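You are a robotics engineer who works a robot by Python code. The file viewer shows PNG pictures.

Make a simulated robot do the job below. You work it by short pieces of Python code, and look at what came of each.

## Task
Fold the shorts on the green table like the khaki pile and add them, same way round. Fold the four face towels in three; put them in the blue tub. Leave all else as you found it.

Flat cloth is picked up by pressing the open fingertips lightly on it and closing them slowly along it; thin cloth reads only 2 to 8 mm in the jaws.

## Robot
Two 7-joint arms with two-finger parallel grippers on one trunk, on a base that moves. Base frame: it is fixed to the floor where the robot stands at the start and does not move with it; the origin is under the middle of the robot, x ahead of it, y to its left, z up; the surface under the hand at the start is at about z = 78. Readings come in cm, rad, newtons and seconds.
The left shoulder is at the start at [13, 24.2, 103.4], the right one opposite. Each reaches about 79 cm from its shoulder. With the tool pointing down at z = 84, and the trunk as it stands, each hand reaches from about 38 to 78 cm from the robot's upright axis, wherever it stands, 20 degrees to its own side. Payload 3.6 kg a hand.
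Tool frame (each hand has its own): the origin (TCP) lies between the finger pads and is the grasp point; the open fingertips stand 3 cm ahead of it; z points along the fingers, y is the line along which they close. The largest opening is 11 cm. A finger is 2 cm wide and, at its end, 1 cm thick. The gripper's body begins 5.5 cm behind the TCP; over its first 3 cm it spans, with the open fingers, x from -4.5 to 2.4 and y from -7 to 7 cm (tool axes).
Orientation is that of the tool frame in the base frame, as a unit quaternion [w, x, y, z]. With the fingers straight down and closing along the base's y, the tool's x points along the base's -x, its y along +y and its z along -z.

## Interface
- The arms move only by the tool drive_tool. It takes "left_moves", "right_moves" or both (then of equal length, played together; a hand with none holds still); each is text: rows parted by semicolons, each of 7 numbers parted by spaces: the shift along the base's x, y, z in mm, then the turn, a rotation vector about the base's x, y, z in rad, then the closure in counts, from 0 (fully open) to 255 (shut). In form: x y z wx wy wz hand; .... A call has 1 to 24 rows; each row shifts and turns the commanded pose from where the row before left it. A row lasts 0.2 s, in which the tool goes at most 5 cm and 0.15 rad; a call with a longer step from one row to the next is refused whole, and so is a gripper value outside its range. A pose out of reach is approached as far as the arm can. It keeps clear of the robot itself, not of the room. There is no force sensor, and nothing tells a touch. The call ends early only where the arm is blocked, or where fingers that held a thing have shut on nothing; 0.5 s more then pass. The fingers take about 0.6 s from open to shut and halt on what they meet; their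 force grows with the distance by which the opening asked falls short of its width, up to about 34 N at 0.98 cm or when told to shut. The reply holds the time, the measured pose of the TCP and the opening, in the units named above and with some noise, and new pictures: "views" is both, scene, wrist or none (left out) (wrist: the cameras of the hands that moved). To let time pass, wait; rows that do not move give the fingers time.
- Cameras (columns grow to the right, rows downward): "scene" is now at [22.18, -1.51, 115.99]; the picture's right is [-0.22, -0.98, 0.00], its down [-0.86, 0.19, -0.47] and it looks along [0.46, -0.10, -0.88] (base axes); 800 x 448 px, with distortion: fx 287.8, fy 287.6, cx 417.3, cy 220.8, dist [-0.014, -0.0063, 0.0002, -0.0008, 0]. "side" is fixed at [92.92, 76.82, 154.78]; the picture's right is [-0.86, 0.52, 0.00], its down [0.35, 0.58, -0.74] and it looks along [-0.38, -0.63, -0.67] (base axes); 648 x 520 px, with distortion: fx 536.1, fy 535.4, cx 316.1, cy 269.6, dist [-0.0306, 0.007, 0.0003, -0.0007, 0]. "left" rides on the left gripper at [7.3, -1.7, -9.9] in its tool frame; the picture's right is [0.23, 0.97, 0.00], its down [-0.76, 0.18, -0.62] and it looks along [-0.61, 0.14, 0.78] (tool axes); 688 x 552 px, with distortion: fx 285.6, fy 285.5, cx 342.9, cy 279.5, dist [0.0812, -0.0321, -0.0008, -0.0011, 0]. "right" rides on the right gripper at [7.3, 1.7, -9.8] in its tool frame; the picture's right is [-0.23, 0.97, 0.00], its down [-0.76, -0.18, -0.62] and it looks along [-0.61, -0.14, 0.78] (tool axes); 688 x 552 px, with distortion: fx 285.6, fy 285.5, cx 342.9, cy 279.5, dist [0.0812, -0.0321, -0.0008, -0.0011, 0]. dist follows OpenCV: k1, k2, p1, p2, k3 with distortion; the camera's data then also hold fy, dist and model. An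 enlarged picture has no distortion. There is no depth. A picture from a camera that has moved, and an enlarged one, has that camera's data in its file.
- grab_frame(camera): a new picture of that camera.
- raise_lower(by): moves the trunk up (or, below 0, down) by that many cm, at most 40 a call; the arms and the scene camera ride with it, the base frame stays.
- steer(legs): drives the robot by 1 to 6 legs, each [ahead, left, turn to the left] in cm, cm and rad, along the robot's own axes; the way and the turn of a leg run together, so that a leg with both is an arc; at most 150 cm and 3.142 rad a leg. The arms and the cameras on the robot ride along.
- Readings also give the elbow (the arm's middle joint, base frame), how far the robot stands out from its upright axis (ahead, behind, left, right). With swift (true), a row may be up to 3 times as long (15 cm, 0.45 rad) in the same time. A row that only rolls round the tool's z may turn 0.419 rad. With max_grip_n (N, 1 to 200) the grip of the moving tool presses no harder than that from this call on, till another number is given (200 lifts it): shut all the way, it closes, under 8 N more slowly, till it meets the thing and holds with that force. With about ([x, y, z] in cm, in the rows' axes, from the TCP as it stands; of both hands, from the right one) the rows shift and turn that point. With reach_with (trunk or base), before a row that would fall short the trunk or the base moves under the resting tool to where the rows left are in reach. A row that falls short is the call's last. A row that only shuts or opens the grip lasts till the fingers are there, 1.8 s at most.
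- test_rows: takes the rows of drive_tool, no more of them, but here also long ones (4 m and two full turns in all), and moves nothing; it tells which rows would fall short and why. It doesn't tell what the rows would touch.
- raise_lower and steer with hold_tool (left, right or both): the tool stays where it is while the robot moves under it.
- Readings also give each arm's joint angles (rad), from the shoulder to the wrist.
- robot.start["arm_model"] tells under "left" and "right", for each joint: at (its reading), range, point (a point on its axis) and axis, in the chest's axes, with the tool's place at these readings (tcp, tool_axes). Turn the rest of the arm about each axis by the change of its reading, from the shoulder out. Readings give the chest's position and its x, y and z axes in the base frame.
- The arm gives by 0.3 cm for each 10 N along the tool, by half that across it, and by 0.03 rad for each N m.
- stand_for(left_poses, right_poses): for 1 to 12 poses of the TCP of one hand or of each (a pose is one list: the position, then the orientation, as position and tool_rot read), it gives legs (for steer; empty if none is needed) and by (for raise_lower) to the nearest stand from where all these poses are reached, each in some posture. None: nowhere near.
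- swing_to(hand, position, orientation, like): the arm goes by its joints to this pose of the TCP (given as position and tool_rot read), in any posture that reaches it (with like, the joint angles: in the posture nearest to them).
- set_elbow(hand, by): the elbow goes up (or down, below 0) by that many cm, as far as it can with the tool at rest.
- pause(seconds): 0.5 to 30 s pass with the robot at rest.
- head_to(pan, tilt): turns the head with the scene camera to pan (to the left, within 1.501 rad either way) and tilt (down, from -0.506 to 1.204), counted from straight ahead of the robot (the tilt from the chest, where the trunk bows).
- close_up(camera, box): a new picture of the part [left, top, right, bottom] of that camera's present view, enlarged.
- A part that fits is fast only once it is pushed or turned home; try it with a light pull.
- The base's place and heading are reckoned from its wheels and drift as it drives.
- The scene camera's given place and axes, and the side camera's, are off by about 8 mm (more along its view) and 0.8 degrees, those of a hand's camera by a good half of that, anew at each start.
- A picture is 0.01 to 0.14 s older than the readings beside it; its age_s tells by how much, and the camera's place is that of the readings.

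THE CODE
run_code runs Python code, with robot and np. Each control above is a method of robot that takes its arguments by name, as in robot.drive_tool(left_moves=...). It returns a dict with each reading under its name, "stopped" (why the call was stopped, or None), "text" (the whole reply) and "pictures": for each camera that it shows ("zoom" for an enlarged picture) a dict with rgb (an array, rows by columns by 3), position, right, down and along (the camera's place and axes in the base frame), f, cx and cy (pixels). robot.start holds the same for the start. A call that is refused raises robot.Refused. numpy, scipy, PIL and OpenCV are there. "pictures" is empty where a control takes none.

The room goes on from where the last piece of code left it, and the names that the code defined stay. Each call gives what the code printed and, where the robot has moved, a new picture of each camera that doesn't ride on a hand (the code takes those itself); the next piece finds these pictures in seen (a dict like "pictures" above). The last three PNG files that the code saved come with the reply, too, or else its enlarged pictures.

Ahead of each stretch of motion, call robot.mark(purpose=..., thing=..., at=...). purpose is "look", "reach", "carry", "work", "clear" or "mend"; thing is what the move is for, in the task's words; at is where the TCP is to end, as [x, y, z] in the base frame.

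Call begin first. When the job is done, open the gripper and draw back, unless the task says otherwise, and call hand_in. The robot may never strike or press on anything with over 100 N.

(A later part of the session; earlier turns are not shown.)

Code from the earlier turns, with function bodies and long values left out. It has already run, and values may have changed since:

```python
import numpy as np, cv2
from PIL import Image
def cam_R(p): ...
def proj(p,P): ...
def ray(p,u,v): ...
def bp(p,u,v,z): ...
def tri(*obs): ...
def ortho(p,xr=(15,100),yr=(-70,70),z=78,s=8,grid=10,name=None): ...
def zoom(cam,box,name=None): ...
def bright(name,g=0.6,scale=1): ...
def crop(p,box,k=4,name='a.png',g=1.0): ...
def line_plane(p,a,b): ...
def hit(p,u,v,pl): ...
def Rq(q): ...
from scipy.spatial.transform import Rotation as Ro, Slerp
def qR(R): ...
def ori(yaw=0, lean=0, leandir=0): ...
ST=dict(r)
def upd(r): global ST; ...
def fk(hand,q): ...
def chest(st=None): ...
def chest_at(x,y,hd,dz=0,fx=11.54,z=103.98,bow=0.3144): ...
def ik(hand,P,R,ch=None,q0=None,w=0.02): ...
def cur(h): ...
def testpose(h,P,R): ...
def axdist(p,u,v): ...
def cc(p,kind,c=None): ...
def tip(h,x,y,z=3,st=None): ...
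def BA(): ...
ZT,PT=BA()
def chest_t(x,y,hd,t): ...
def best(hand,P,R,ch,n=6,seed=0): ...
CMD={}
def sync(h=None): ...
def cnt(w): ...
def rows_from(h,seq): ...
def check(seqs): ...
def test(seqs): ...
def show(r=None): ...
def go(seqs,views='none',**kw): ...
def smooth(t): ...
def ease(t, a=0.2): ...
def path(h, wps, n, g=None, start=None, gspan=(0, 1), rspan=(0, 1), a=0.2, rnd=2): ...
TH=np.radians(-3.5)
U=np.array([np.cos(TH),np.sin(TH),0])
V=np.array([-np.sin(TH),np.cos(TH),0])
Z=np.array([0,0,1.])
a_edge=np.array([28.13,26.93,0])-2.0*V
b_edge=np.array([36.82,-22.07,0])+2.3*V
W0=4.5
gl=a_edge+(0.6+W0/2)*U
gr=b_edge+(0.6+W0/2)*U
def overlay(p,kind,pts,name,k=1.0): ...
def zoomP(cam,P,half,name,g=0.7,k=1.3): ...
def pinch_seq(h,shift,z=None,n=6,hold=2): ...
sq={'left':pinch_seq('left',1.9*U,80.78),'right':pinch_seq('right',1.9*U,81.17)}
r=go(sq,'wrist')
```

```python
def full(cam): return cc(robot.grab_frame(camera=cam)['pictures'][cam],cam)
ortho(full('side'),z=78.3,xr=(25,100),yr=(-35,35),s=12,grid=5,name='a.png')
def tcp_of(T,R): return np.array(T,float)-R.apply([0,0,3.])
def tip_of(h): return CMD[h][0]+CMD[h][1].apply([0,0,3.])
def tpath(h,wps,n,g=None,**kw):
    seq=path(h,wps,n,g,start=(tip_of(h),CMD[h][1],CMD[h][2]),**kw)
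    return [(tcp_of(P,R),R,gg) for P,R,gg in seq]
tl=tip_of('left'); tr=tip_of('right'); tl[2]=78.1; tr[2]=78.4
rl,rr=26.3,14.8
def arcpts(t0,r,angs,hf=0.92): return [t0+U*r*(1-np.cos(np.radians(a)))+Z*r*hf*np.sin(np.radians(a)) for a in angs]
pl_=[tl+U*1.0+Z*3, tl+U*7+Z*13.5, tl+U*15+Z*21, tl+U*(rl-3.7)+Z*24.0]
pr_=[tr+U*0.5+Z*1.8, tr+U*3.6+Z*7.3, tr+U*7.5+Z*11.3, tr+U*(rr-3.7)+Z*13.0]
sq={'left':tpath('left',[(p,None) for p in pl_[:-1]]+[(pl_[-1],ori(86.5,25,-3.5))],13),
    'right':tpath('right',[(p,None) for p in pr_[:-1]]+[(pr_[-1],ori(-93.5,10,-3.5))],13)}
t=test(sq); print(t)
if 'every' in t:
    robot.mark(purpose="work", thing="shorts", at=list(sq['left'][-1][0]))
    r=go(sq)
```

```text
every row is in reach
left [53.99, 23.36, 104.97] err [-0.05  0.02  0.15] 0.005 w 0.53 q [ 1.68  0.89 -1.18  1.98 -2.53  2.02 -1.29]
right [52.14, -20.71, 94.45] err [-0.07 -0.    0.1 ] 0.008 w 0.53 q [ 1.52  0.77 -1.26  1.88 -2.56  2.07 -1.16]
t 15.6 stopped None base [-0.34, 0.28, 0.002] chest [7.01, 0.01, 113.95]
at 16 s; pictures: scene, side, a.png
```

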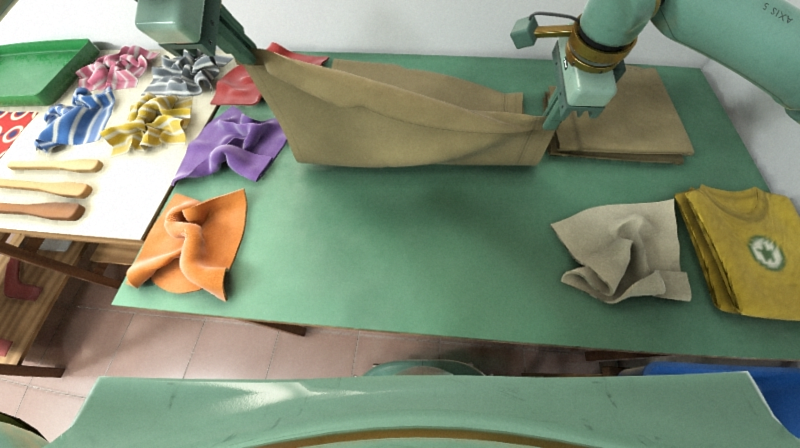

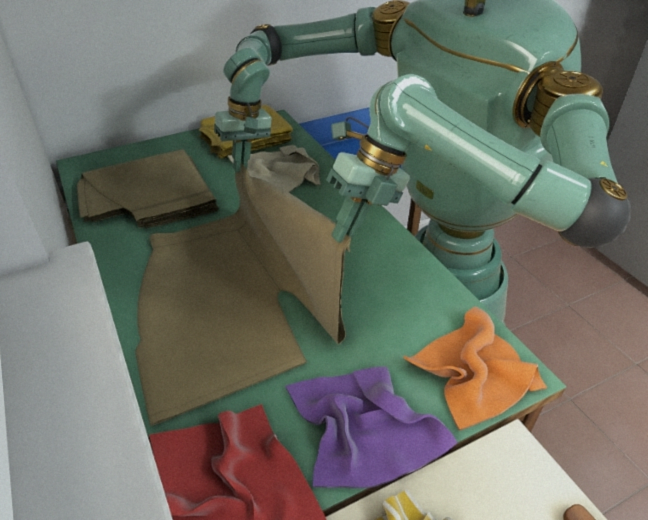

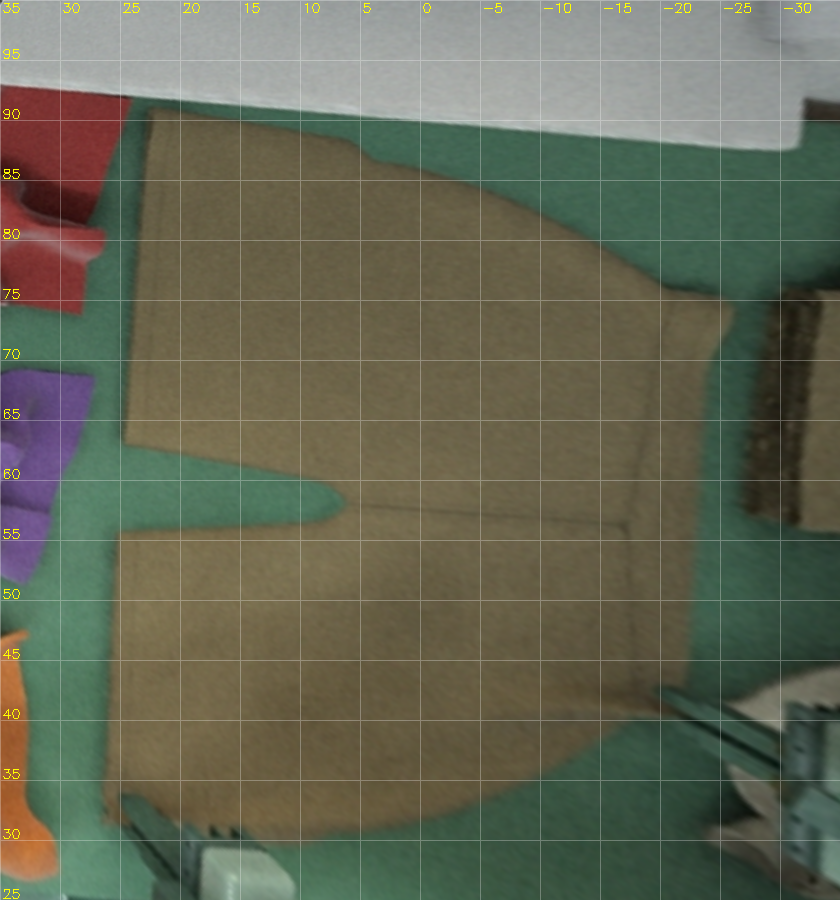

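```python
robot.mark(purpose="work", thing="shorts", at=[61.5,23.4,105])
r=upd(robot.raise_lower(by=-5,hold_tool='both')); show()
r=upd(robot.steer(legs=[[7.5,0,0]])); print(r['text']); sync()
```

```text
left [53.98, 23.35, 105.01] err [-0.06  0.01  0.19] 0.007 w 0.53 q [ 1.84  0.89 -1.13  1.99 -2.51  2.17 -1.36]
right [52.19, -20.73, 94.5] err [-0.02 -0.02  0.15] 0.004 w 0.53 q [ 1.66  0.79 -1.21  1.96 -2.54  2.22 -1.2 ]
t 17.7 stopped None base [-0.34, 0.28, 0.002] chest [8.98, -0.01, 109.03]
time: 19.8
left_position: [61.38, 23.29, 104.99]
left_tool_rot: [0.148, -0.668, 0.711, -0.161]
left_width: 0.53
left_joint angles: [1.836, 0.887, -1.127, 1.991, -2.515, 2.173, -1.356]
left_elbow: [40.0, 46.69, 110.21]
right_position: [59.58, -20.75, 94.48]
right_tool_rot: [0.065, 0.725, 0.683, 0.059]
right_width: 0.53
right_joint angles: [1.655, 0.792, -1.211, 1.955, -2.545, 2.215, -1.197]
right_elbow: [41.91, -44.51, 105.7]
trunk travel left (down, up): [-20.4, 55.9]
robot x, y, heading: [7.74, -0.2, -0.004]
stands out: [57.0, 30.0, 54.0, 52.0]
chest position: [16.34, -0.01, 109.07]
chest axes: [[0.969, -0.0001, -0.2471], [0.0001, 1.0, 0.0], [0.2471, 0.0, 0.969]]
head pan, tilt: [0.0, 1.1]
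at 20 s; pictures: scene, side
```

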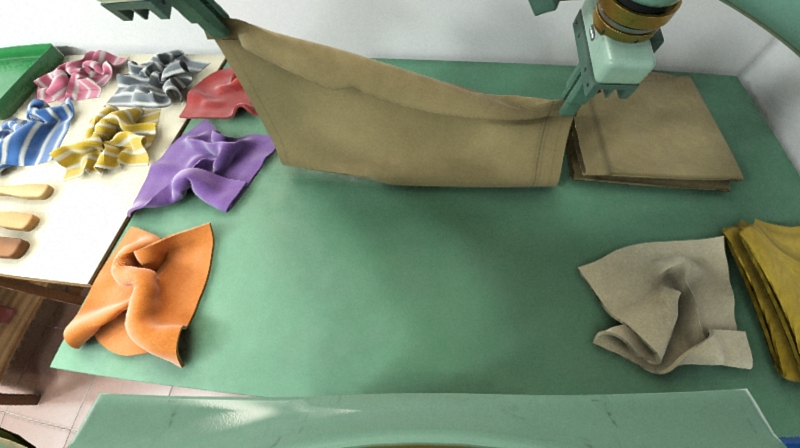

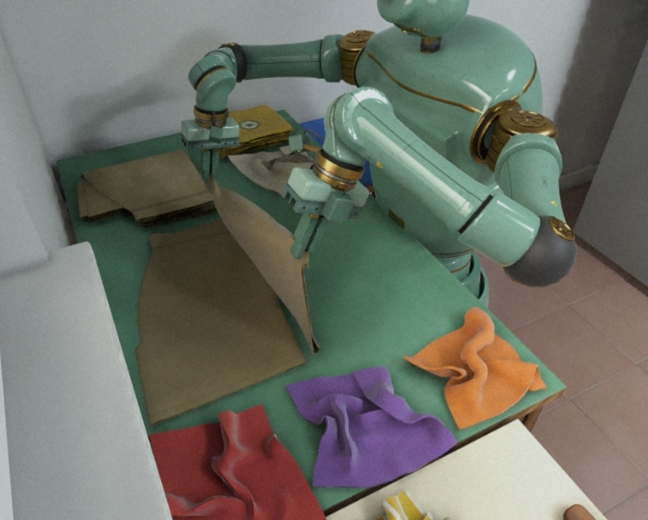

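```python
tl=tip_of('left'); tr=tip_of('right'); print(tl,tr)
EL=np.array([85.4,21.2,80.0]); ER=np.array([71.0,-21.9,80.0])
def mk(lean):
    return {'left':tpath('left',[([70.5,22.5,98.0],None),([78.5,21.8,90.5],None),([83.7,21.3,83.5],None),(EL,ori(86.5,lean,-3.5))],13),
    'right':tpath('right',[([64.3,-21.2,89.3],None),([68.0,-21.6,85.3],None),([70.2,-21.8,82.0],None),(ER,ori(-93.5,-8,-3.5))],13)}
for lean in (18,21,24,27,30):
    sq=mk(lean); t=test(sq); print(lean,t)
    if 'every' in t: break
lean+=2; sq=mk(lean); t=test(sq)
if 'every' in t:
    robot.mark(purpose="work", thing="shorts", at=list(sq['left'][-1][0]))
    r=go(sq,'wrist')
    Image.fromarray(np.hstack([r['pictures']['left']['rgb'],r['pictures']['right']['rgb']])).save('c.png')
    zoomP('side',EL+[-8,0,0],100,'a.png'); zoomP('side',ER+[-5,0,0],70,'b.png')
```

```text
[ 62.6572052   23.19631772 102.27707344] [ 60.10311416 -20.79097538  91.52624432]
18 left hand would fall short: row 13 (row 13: the arm is stretched; short by 0.7 cm and 0.017 rad; the last pose is in reach with the trunk moved by -10.0 cm; with reach_with the robot looks for a place from which the rows are in reach)
21 every row is in reach
left [84.29, 21.28, 82.79] err [0.06 0.01 0.03] 0.003 w 0.53 q [ 1.58  0.22 -1.2   0.57 -2.46  1.37 -1.67]
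right [71.42, -21.89, 83.01] err [0.   0.04 0.04] 0.004 w 0.53 q [ 1.62  0.4  -1.38  0.94 -2.4   2.05 -1.67]
t 24.5 stopped None base [7.74, -0.2, -0.004] chest [16.37, -0.01, 109.07]
at 25 s; pictures: scene, side, c.png, a.png, b.png
```

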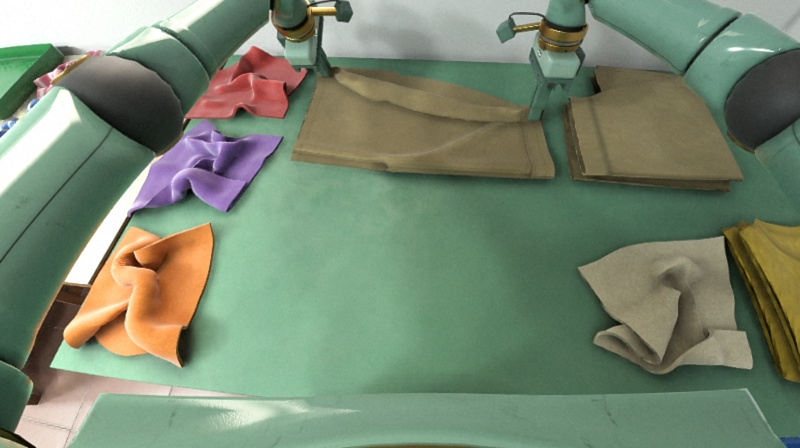

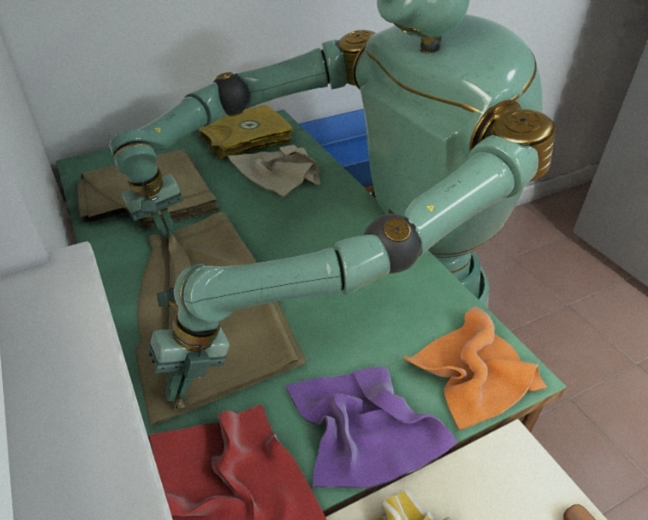

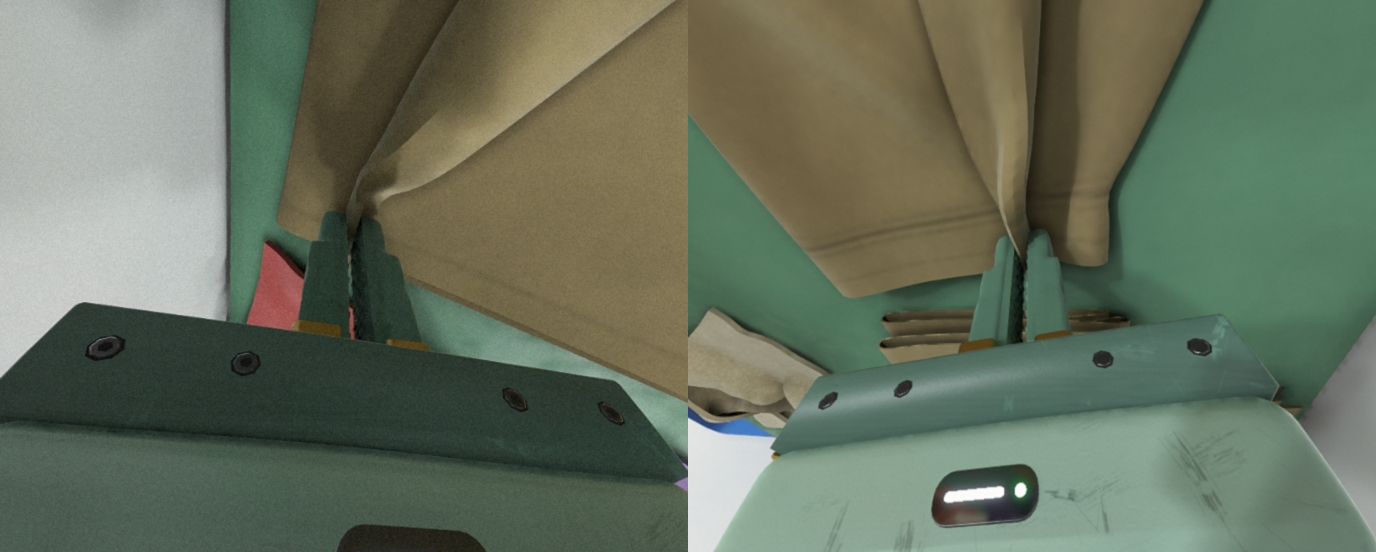

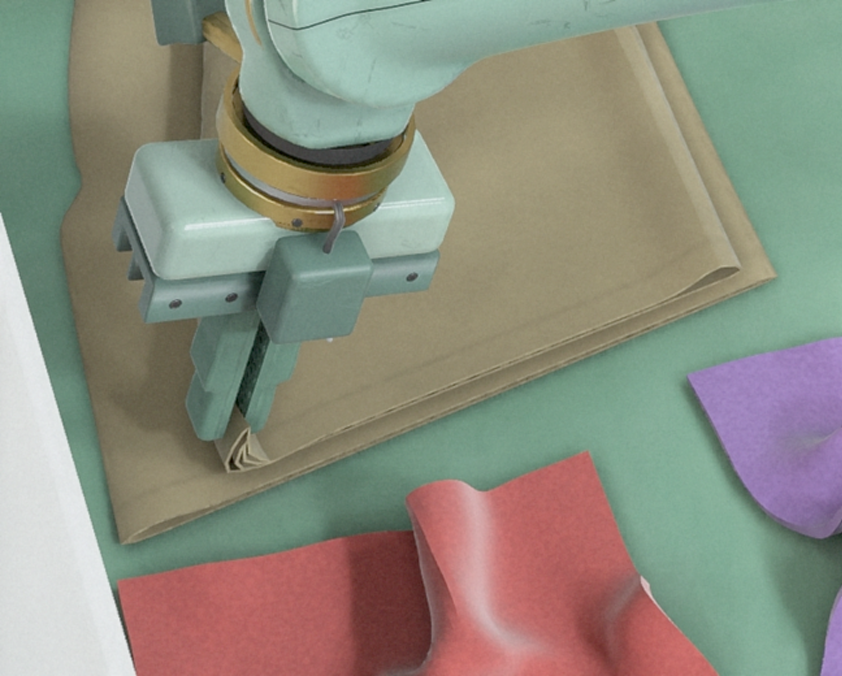

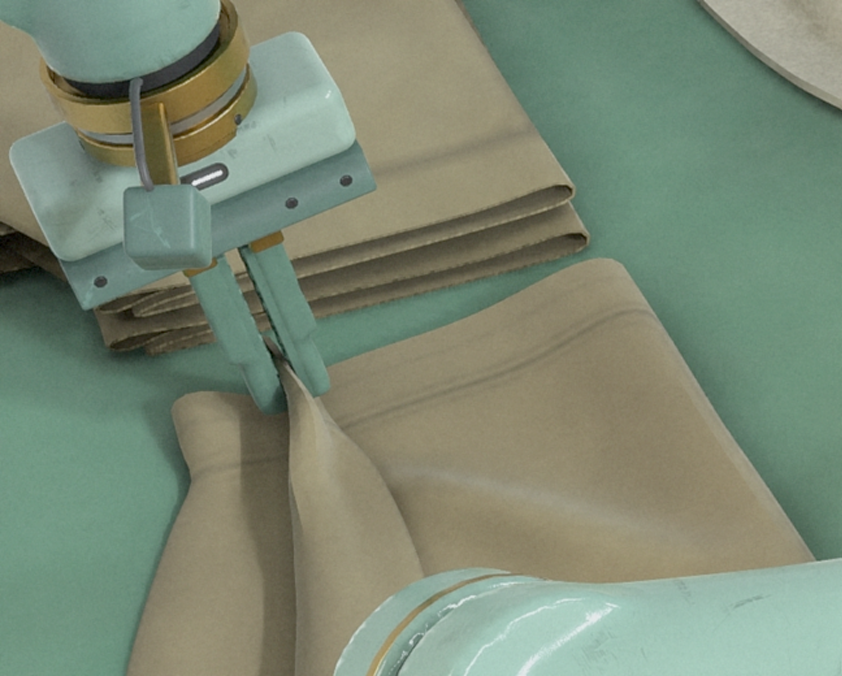

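```python
z_=zoom('scene',[280,40,580,208],'a.png'); bright('a.png',0.7,1.4)
ortho(cc(z_,'scene'),z=79.5,xr=(50,100),yr=(-35,35),s=14,grid=5,name='b.png')
z2_=zoom('side',[120,200,280,328],'c.png'); bright('c.png',0.7,1.4)
```

```text
at 25 s; pictures: a.png, b.png, c.png
```

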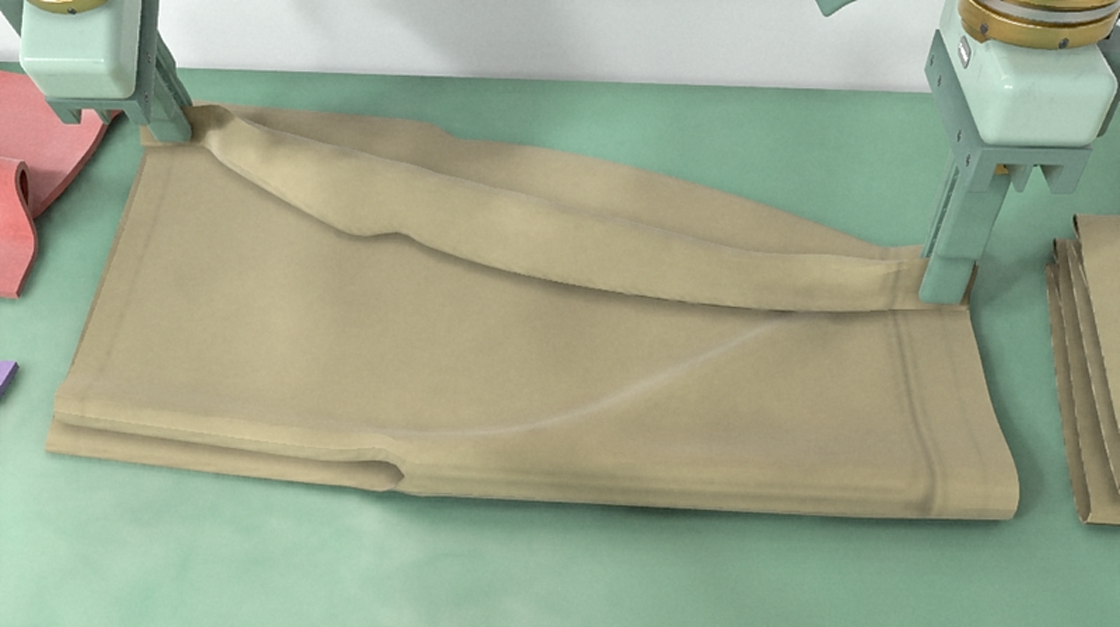

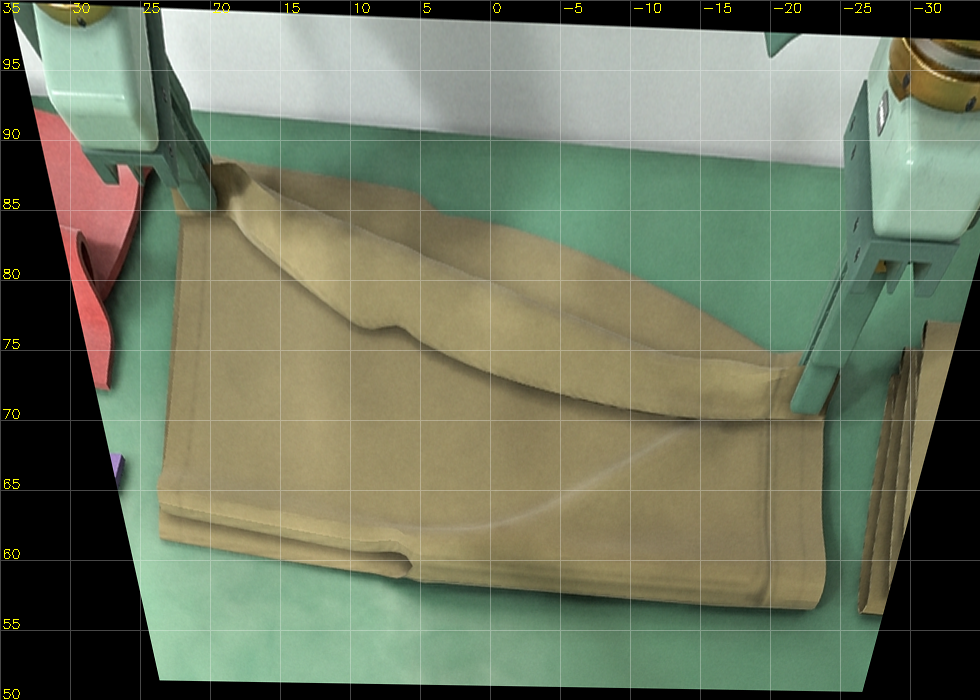

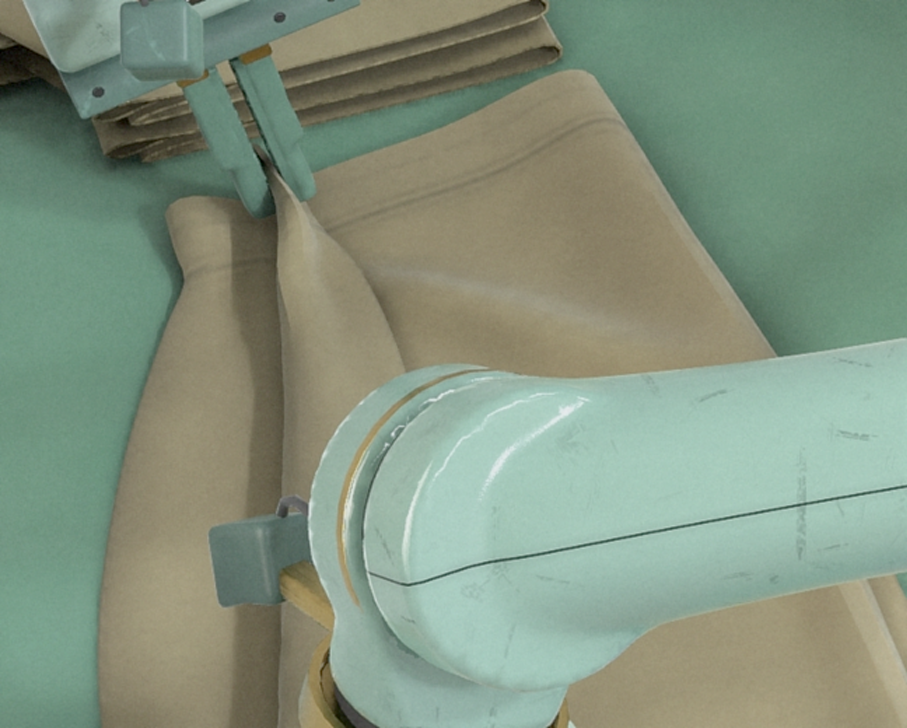

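```python
def join(h,parts):
    # parts: list of callables that build a sequence from the running pose
    save=list(CMD[h]); out=[]
    for f in parts:
        s=f(h); out+=s; CMD[h]=[np.array(s[-1][0]),s[-1][1],s[-1][2]]
    CMD[h]=save; return out
sq={'left':join('left',[lambda h:tpath(h,[([86.0,21.2,79.9],ori(86.5,25,-3.5))],2,cnt(2.4),a=0),
                        lambda h:tpath(h,[([89.3,21.0,80.2],ori(86.5,35,-3.5))],4,a=0),
                        lambda h:tpath(h,[([89.0,21.0,83.5],None),([84,21.3,87],None)],4)]),
    'right':join('right',[lambda h:tpath(h,[([71.6,-21.9,79.2],None)],2,cnt(2.6),a=0),
                        lambda h:tpath(h,[([76.3,-22.2,79.2],ori(-93.5,0))],4,a=0),
                        lambda h:tpath(h,[([76.5,-22.0,83.5],None),([74,-20,87],None)],4)])}
t=test(sq); print(t)
if 'every' in t:
    robot.mark(purpose="clear", thing="shorts", at=list(sq['left'][-1][0]))
    r=go(sq)
    z_=zoom('scene',[280,40,580,208],'a.png'); bright('a.png',0.7,1.4)
```

```text
every row is in reach
left [82.3, 21.41, 89.52] err [0.02 0.   0.06] 0.003 w 2.42 q [ 1.58  0.49 -1.24  1.17 -2.59  1.39 -1.35]
right [74.1, -19.99, 89.98] err [ 0.1   0.01 -0.02] 0.006 w 2.55 q [ 1.72  0.37 -1.34  0.96 -2.46  2.07 -1.64]
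t 27.8 stopped None base [7.74, -0.2, -0.004] chest [16.36, 0.0, 109.1]
at 28 s; pictures: scene, side, a.png
```

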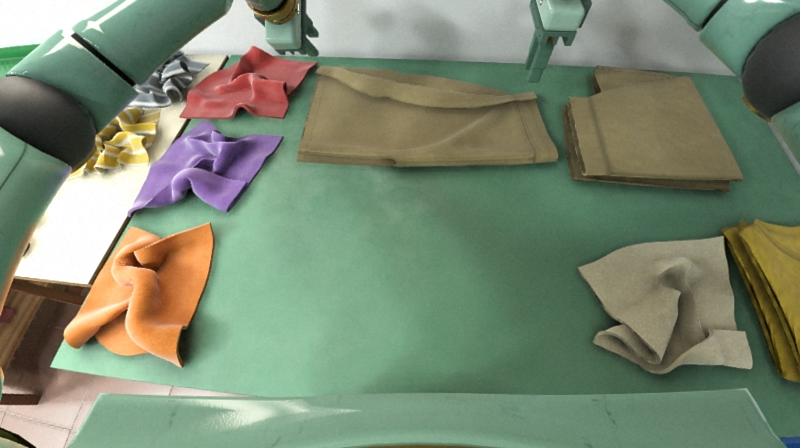

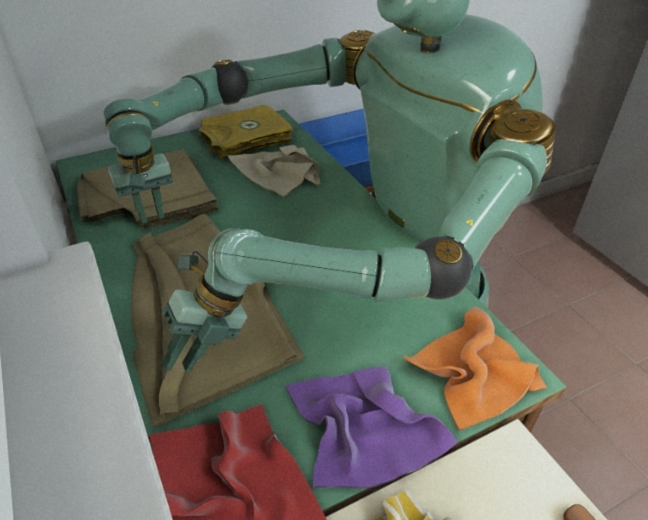

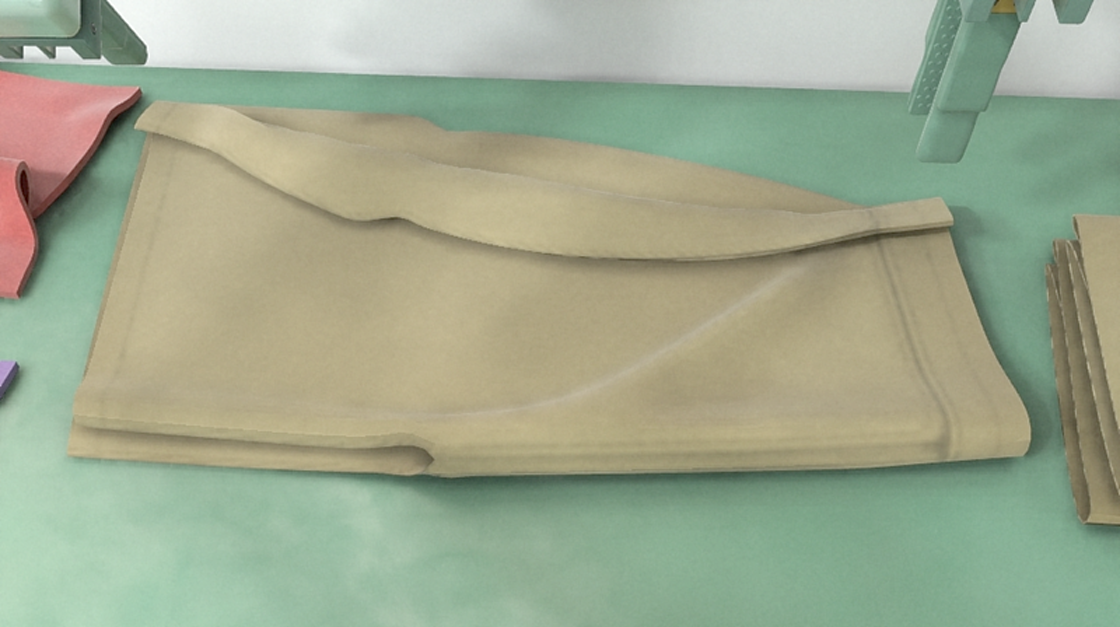

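```python
ortho(cc(z_,'scene'),z=78.8,xr=(50,100),yr=(-35,35),s=14,grid=5,name='a.png')
zs1=zoom('side',[120,200,260,312],'b.png'); bright('b.png',0.7,1.5)
zs2=zoom('side',[130,330,250,426],'c.png'); bright('c.png',0.7,1.5)
```

```text
at 28 s; pictures: a.png, b.png, c.png
```

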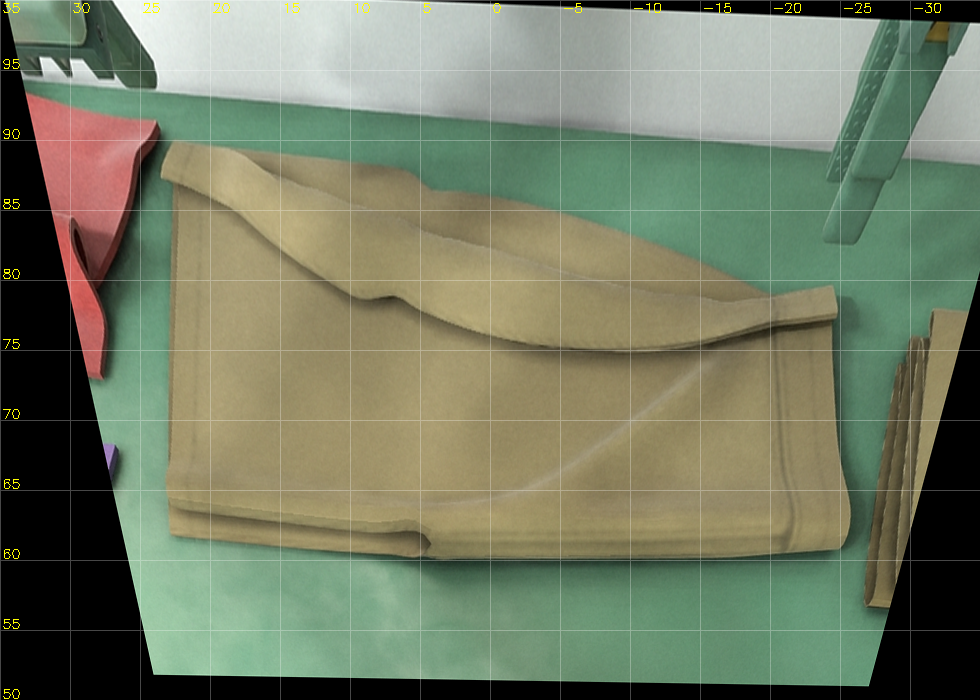

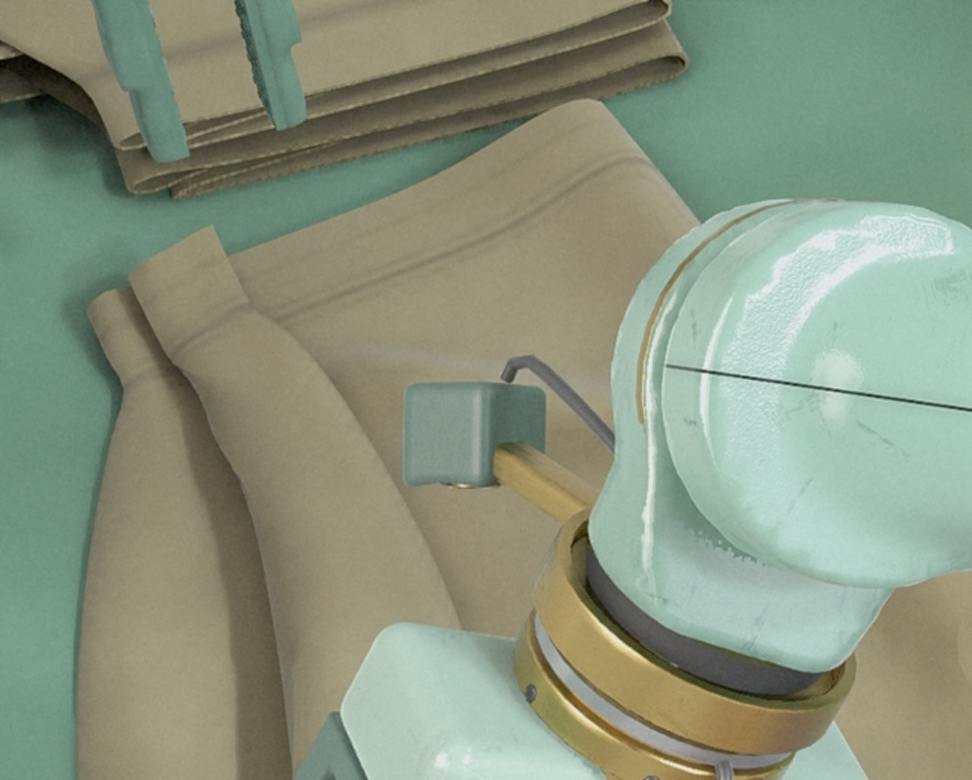

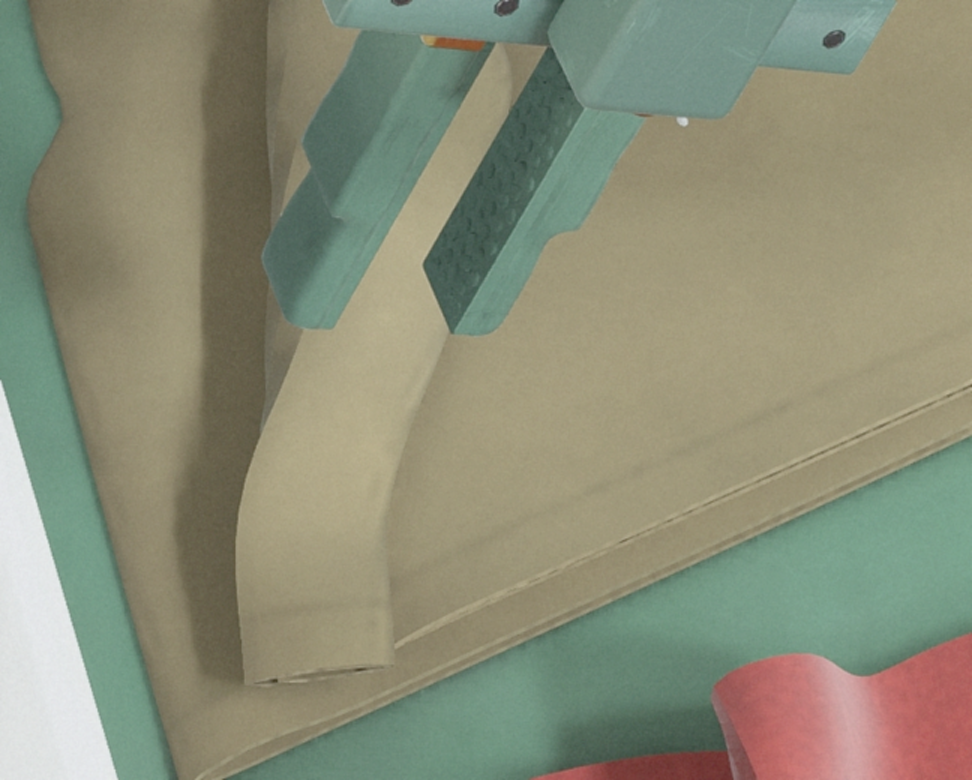

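```python
pl=full('left'); pr=full('right')
Image.fromarray(np.hstack([pl['rgb'],pr['rgb']])).save('a.png')
ortho(pr,z=78.8,xr=(50,100),yr=(-35,35),s=14,grid=5,name='b.png')
ortho(full('side'),z=78.8,xr=(50,100),yr=(-35,35),s=14,grid=5,name='c.png');
```

```text
at 28 s; pictures: a.png, b.png, c.png
```

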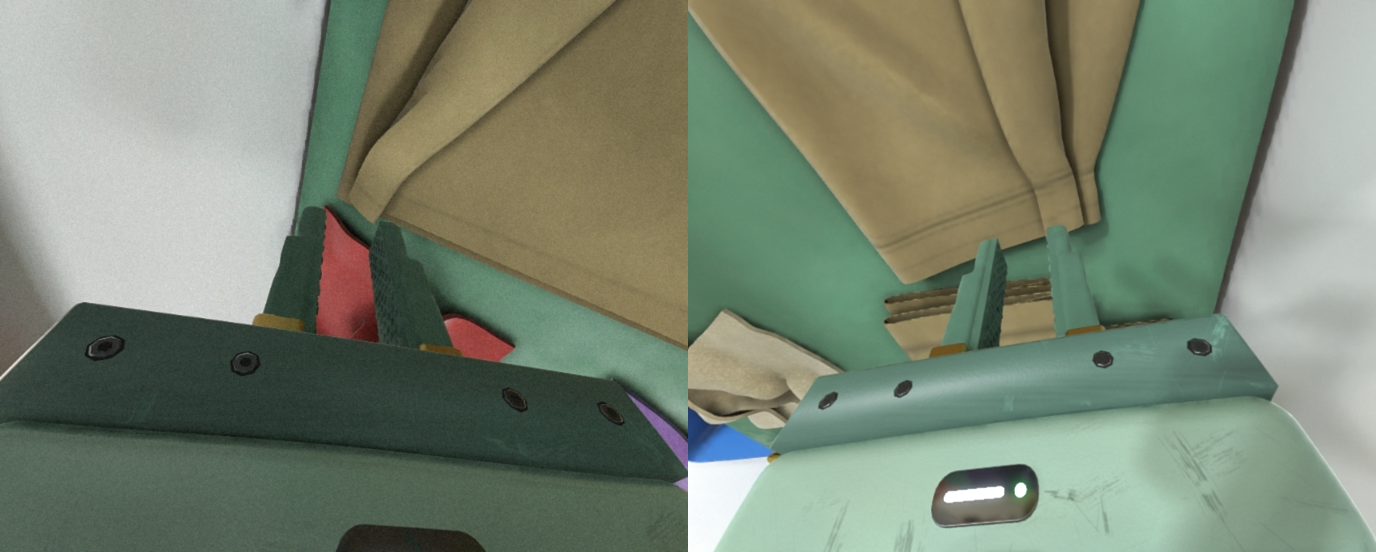

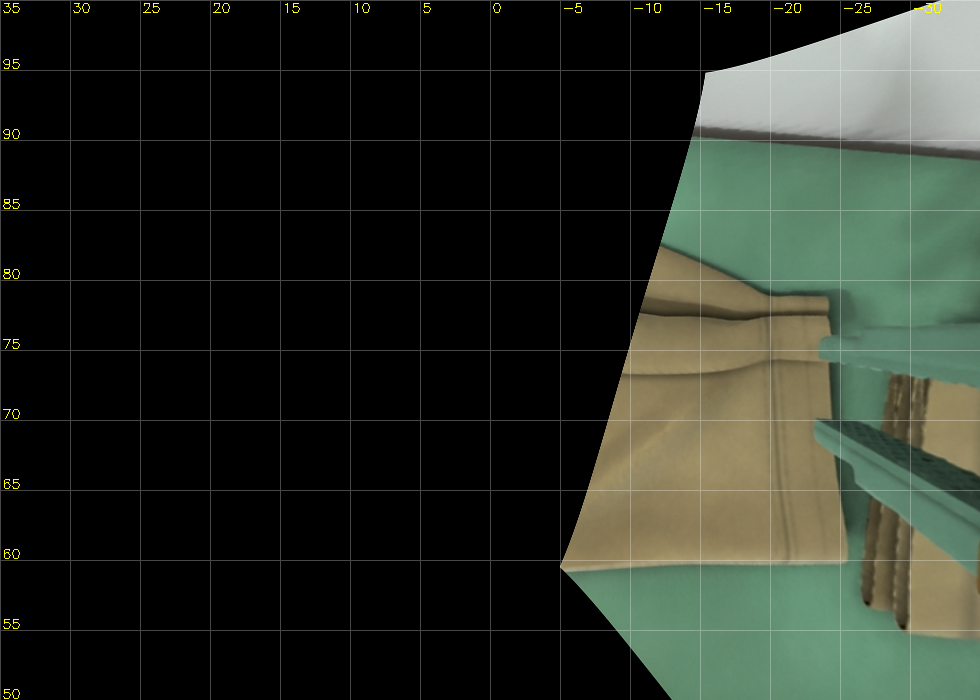

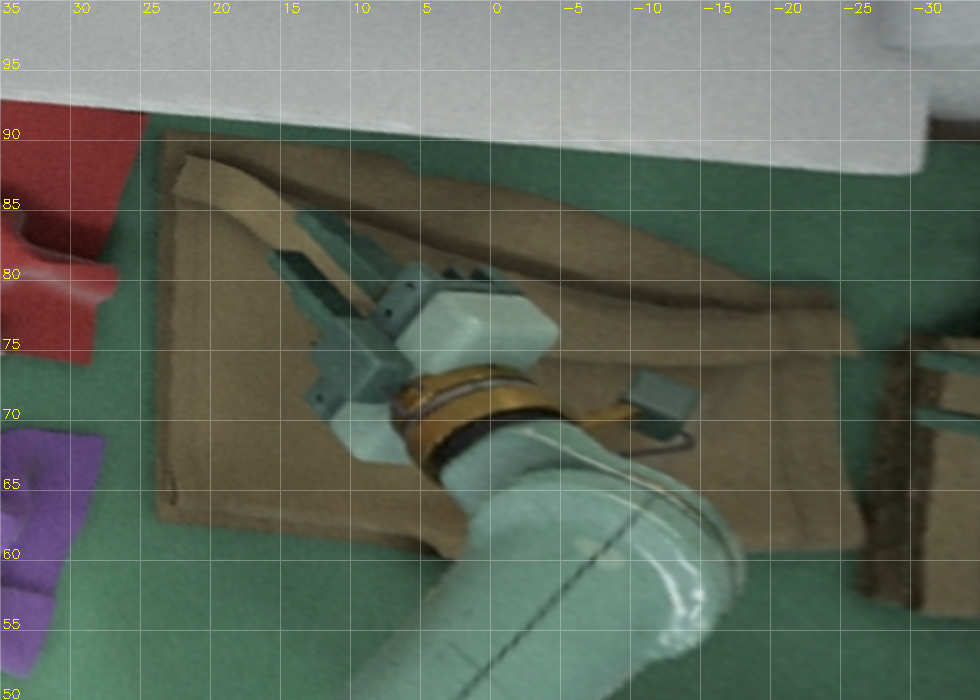

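```python
zf=zoom('scene',[330,55,470,133],'a.png'); bright('a.png',0.7,1.4); zf=cc(zf,'scene')
zr_=zoom('right',[200,0,480,224],'b.png'); bright('b.png',0.7,1.4); zr_=cc(zr_,'right')
zl_=zoom('left',[330,0,650,256],'c.png'); bright('c.png',0.7,1.4); zl_=cc(zl_,'left')
```

```text
at 28 s; pictures: a.png, b.png, c.png
```

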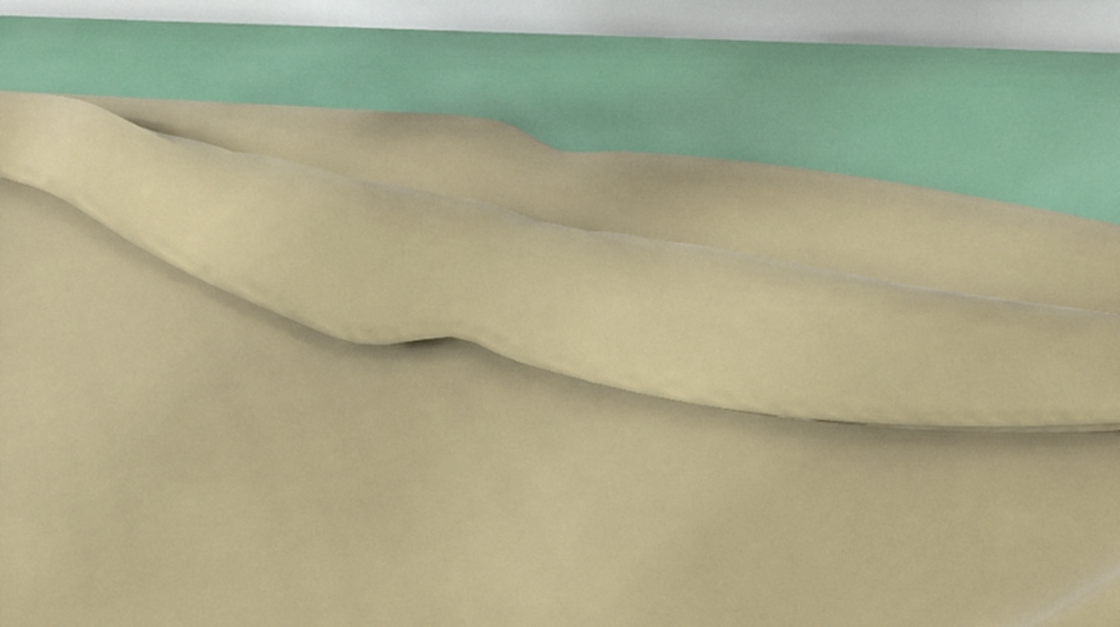

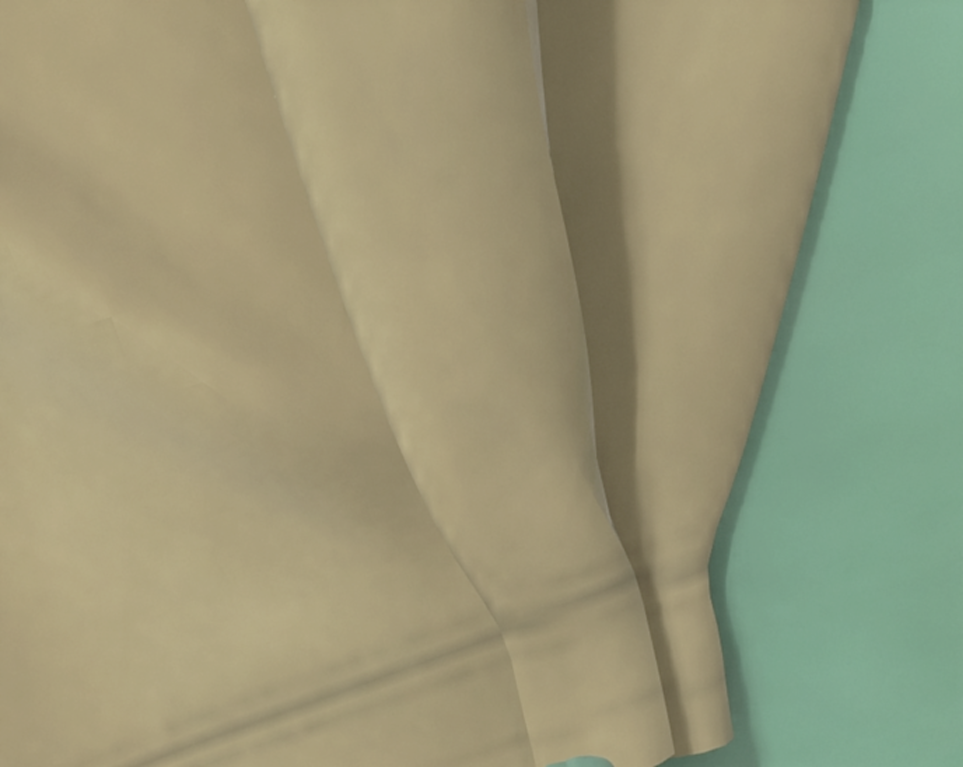

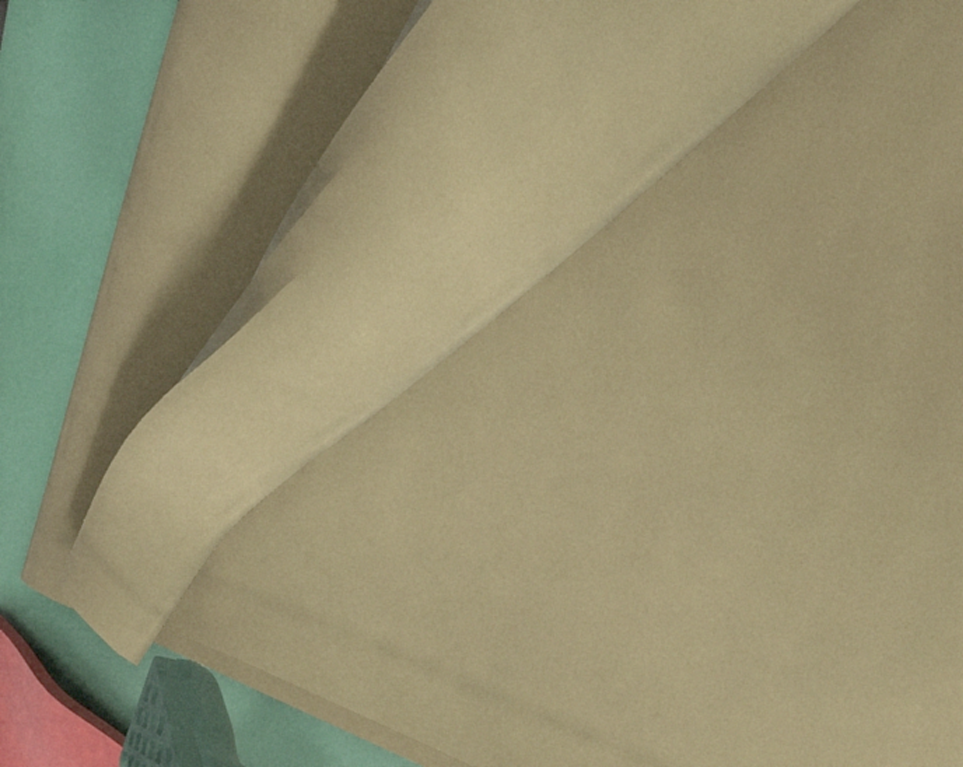

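```python
from scipy.spatial import cKDTree
def gpts(h,w=0):
    pts=[]
    def box(xr,yr,zr,s=0.8):
        g=np.stack(np.meshgrid(*[np.linspace(a,b,max(2,int((b-a)/s)+1)) for a,b in (xr,yr,zr)]),-1).reshape(-1,3); pts.append(g)
    box((-1,1),(w/2,w/2+1.0),(-5.5,3)); box((-1,1),(-w/2-1.0,-w/2),(-5.5,3))
    box((-2.4,2.4),(-6.3,6.3),(-11,-5.5)); box((-4.5,-2.4),(-1.5,1.5),(-9,-5.5))
    s=-1 if h=='left' else 1
    box((5.8,10.0),(s*1.7-2,s*1.7+2),(-13,-9))
    for z in np.arange(-11,-23.5,-1.0):
        rr=3.9 if z>-15.5 else 4.6
        pts.append(np.array([[rr*np.cos(a),rr*np.sin(a),z] for a in np.linspace(0,6.28,24)]))
    return np.vstack(pts)
def gw(h,s): return s[0]+s[1].apply(gpts(h,11*(1-s[2]/255)))
def clearance(sq):
    n=len(next(iter(sq.values()))); out=[]
    for i in range(n):
        a=gw('left',sq['left'][i] if 'left' in sq else CMD['left']); b=gw('right',sq['right'][i] if 'right' in sq else CMD['right'])
        out.append(round(float(cKDTree(a).query(b)[0].min()),1))
    return out
def lowest(h,s): return gw(h,s)[:,2].min()
D1=np.array([np.cos(np.radians(-13)),np.sin(np.radians(-13)),0])
st0=np.array([73.3,4.6,78.5]); RL0=ori(77,6,-13)
an=np.array([63.5,2.5,78.85]); RA=ori(-110,40,62)
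sq={'left':tpath('left',[(st0+[1,2,6],None),(st0+[0,0,2],RL0),(st0,RL0)],12,255,gspan=(0,.6)),
    'right':tpath('right',[(an+[1.5,-7,6],None),(an+[0,-0.5,2],RA),(an,RA)],12,255,gspan=(0,.6))}
sq={'left':tpath('left',[(st0+[0.5,1,5],None),(st0,RL0)],12,255,gspan=(0,.6),rspan=(0,.8)),
    'right':tpath('right',[(an+[0.5,-2,6],None),(an,RA)],12,255,gspan=(0,.6),rspan=(0,.8))}
print(clearance(sq), lowest('left',sq['left'][-1]), lowest('right',sq['right'][-1])); print(test(sq))
```

```text
[21.8, 19.9, 16.5, 13.0, 9.6, 6.4, 3.5, 2.2, 3.1, 3.0, 3.1, 2.9] 78.39547153673234 78.1240092102459
every row is in reach
at 28 s; pictures: scene, side
```

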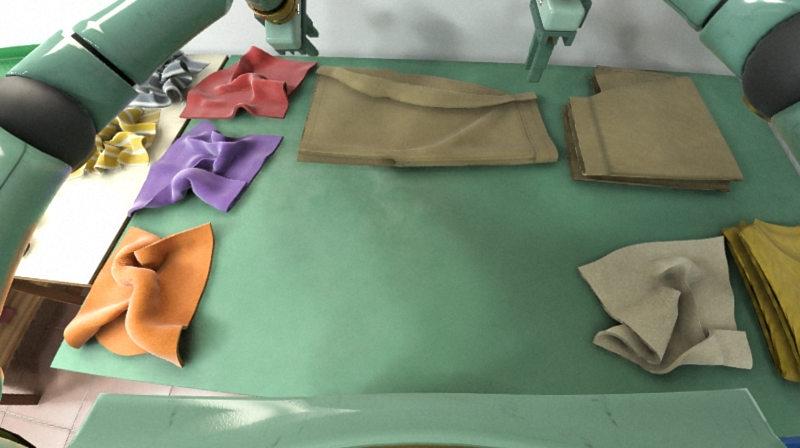

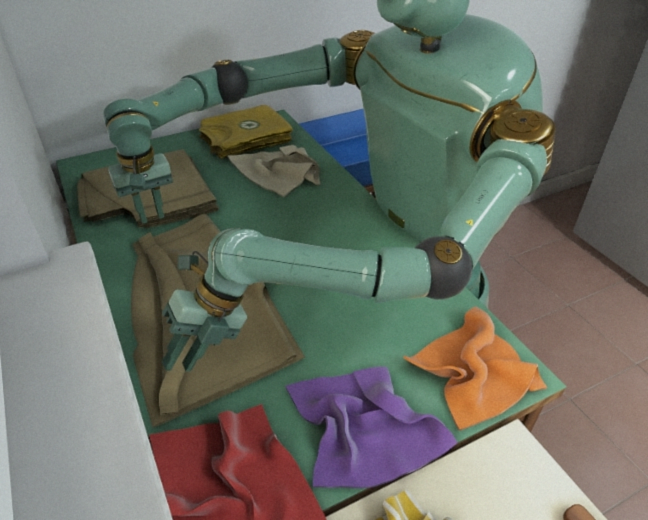

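```python
an[2]=79.15
sq={'left':tpath('left',[(st0+[0.5,1,5],None),(st0,RL0)],12,255,gspan=(0,.6),rspan=(0,.8)),
    'right':tpath('right',[(an+[0.5,-2,6],None),(an,RA)],12,255,gspan=(0,.6),rspan=(0,.8))}
robot.mark(purpose="mend", thing="shorts", at=list(sq['left'][-1][0]))
r=go(sq,'wrist')
Image.fromarray(np.hstack([r['pictures']['left']['rgb'],r['pictures']['right']['rgb']])).save('c.png')
zoomP('side',st0+[2,0,1],70,'a.png');
```

```text
left [73.06, 4.64, 81.52] err [ 0.07 -0.03  0.04] 0.006 w 0.0 q [ 1.61  0.08 -1.44  0.89 -2.39  1.72 -1.52]
right [62.67, 0.85, 81.67] err [0.08 0.05 0.22] 0.008 w 0.0 q [ 1.03  0.35 -0.94  1.75 -2.66  1.42 -0.6 ]
t 30.7 stopped None base [7.74, -0.2, -0.004] chest [16.33, -0.02, 109.1]
at 31 s; pictures: scene, side, c.png, a.png
```

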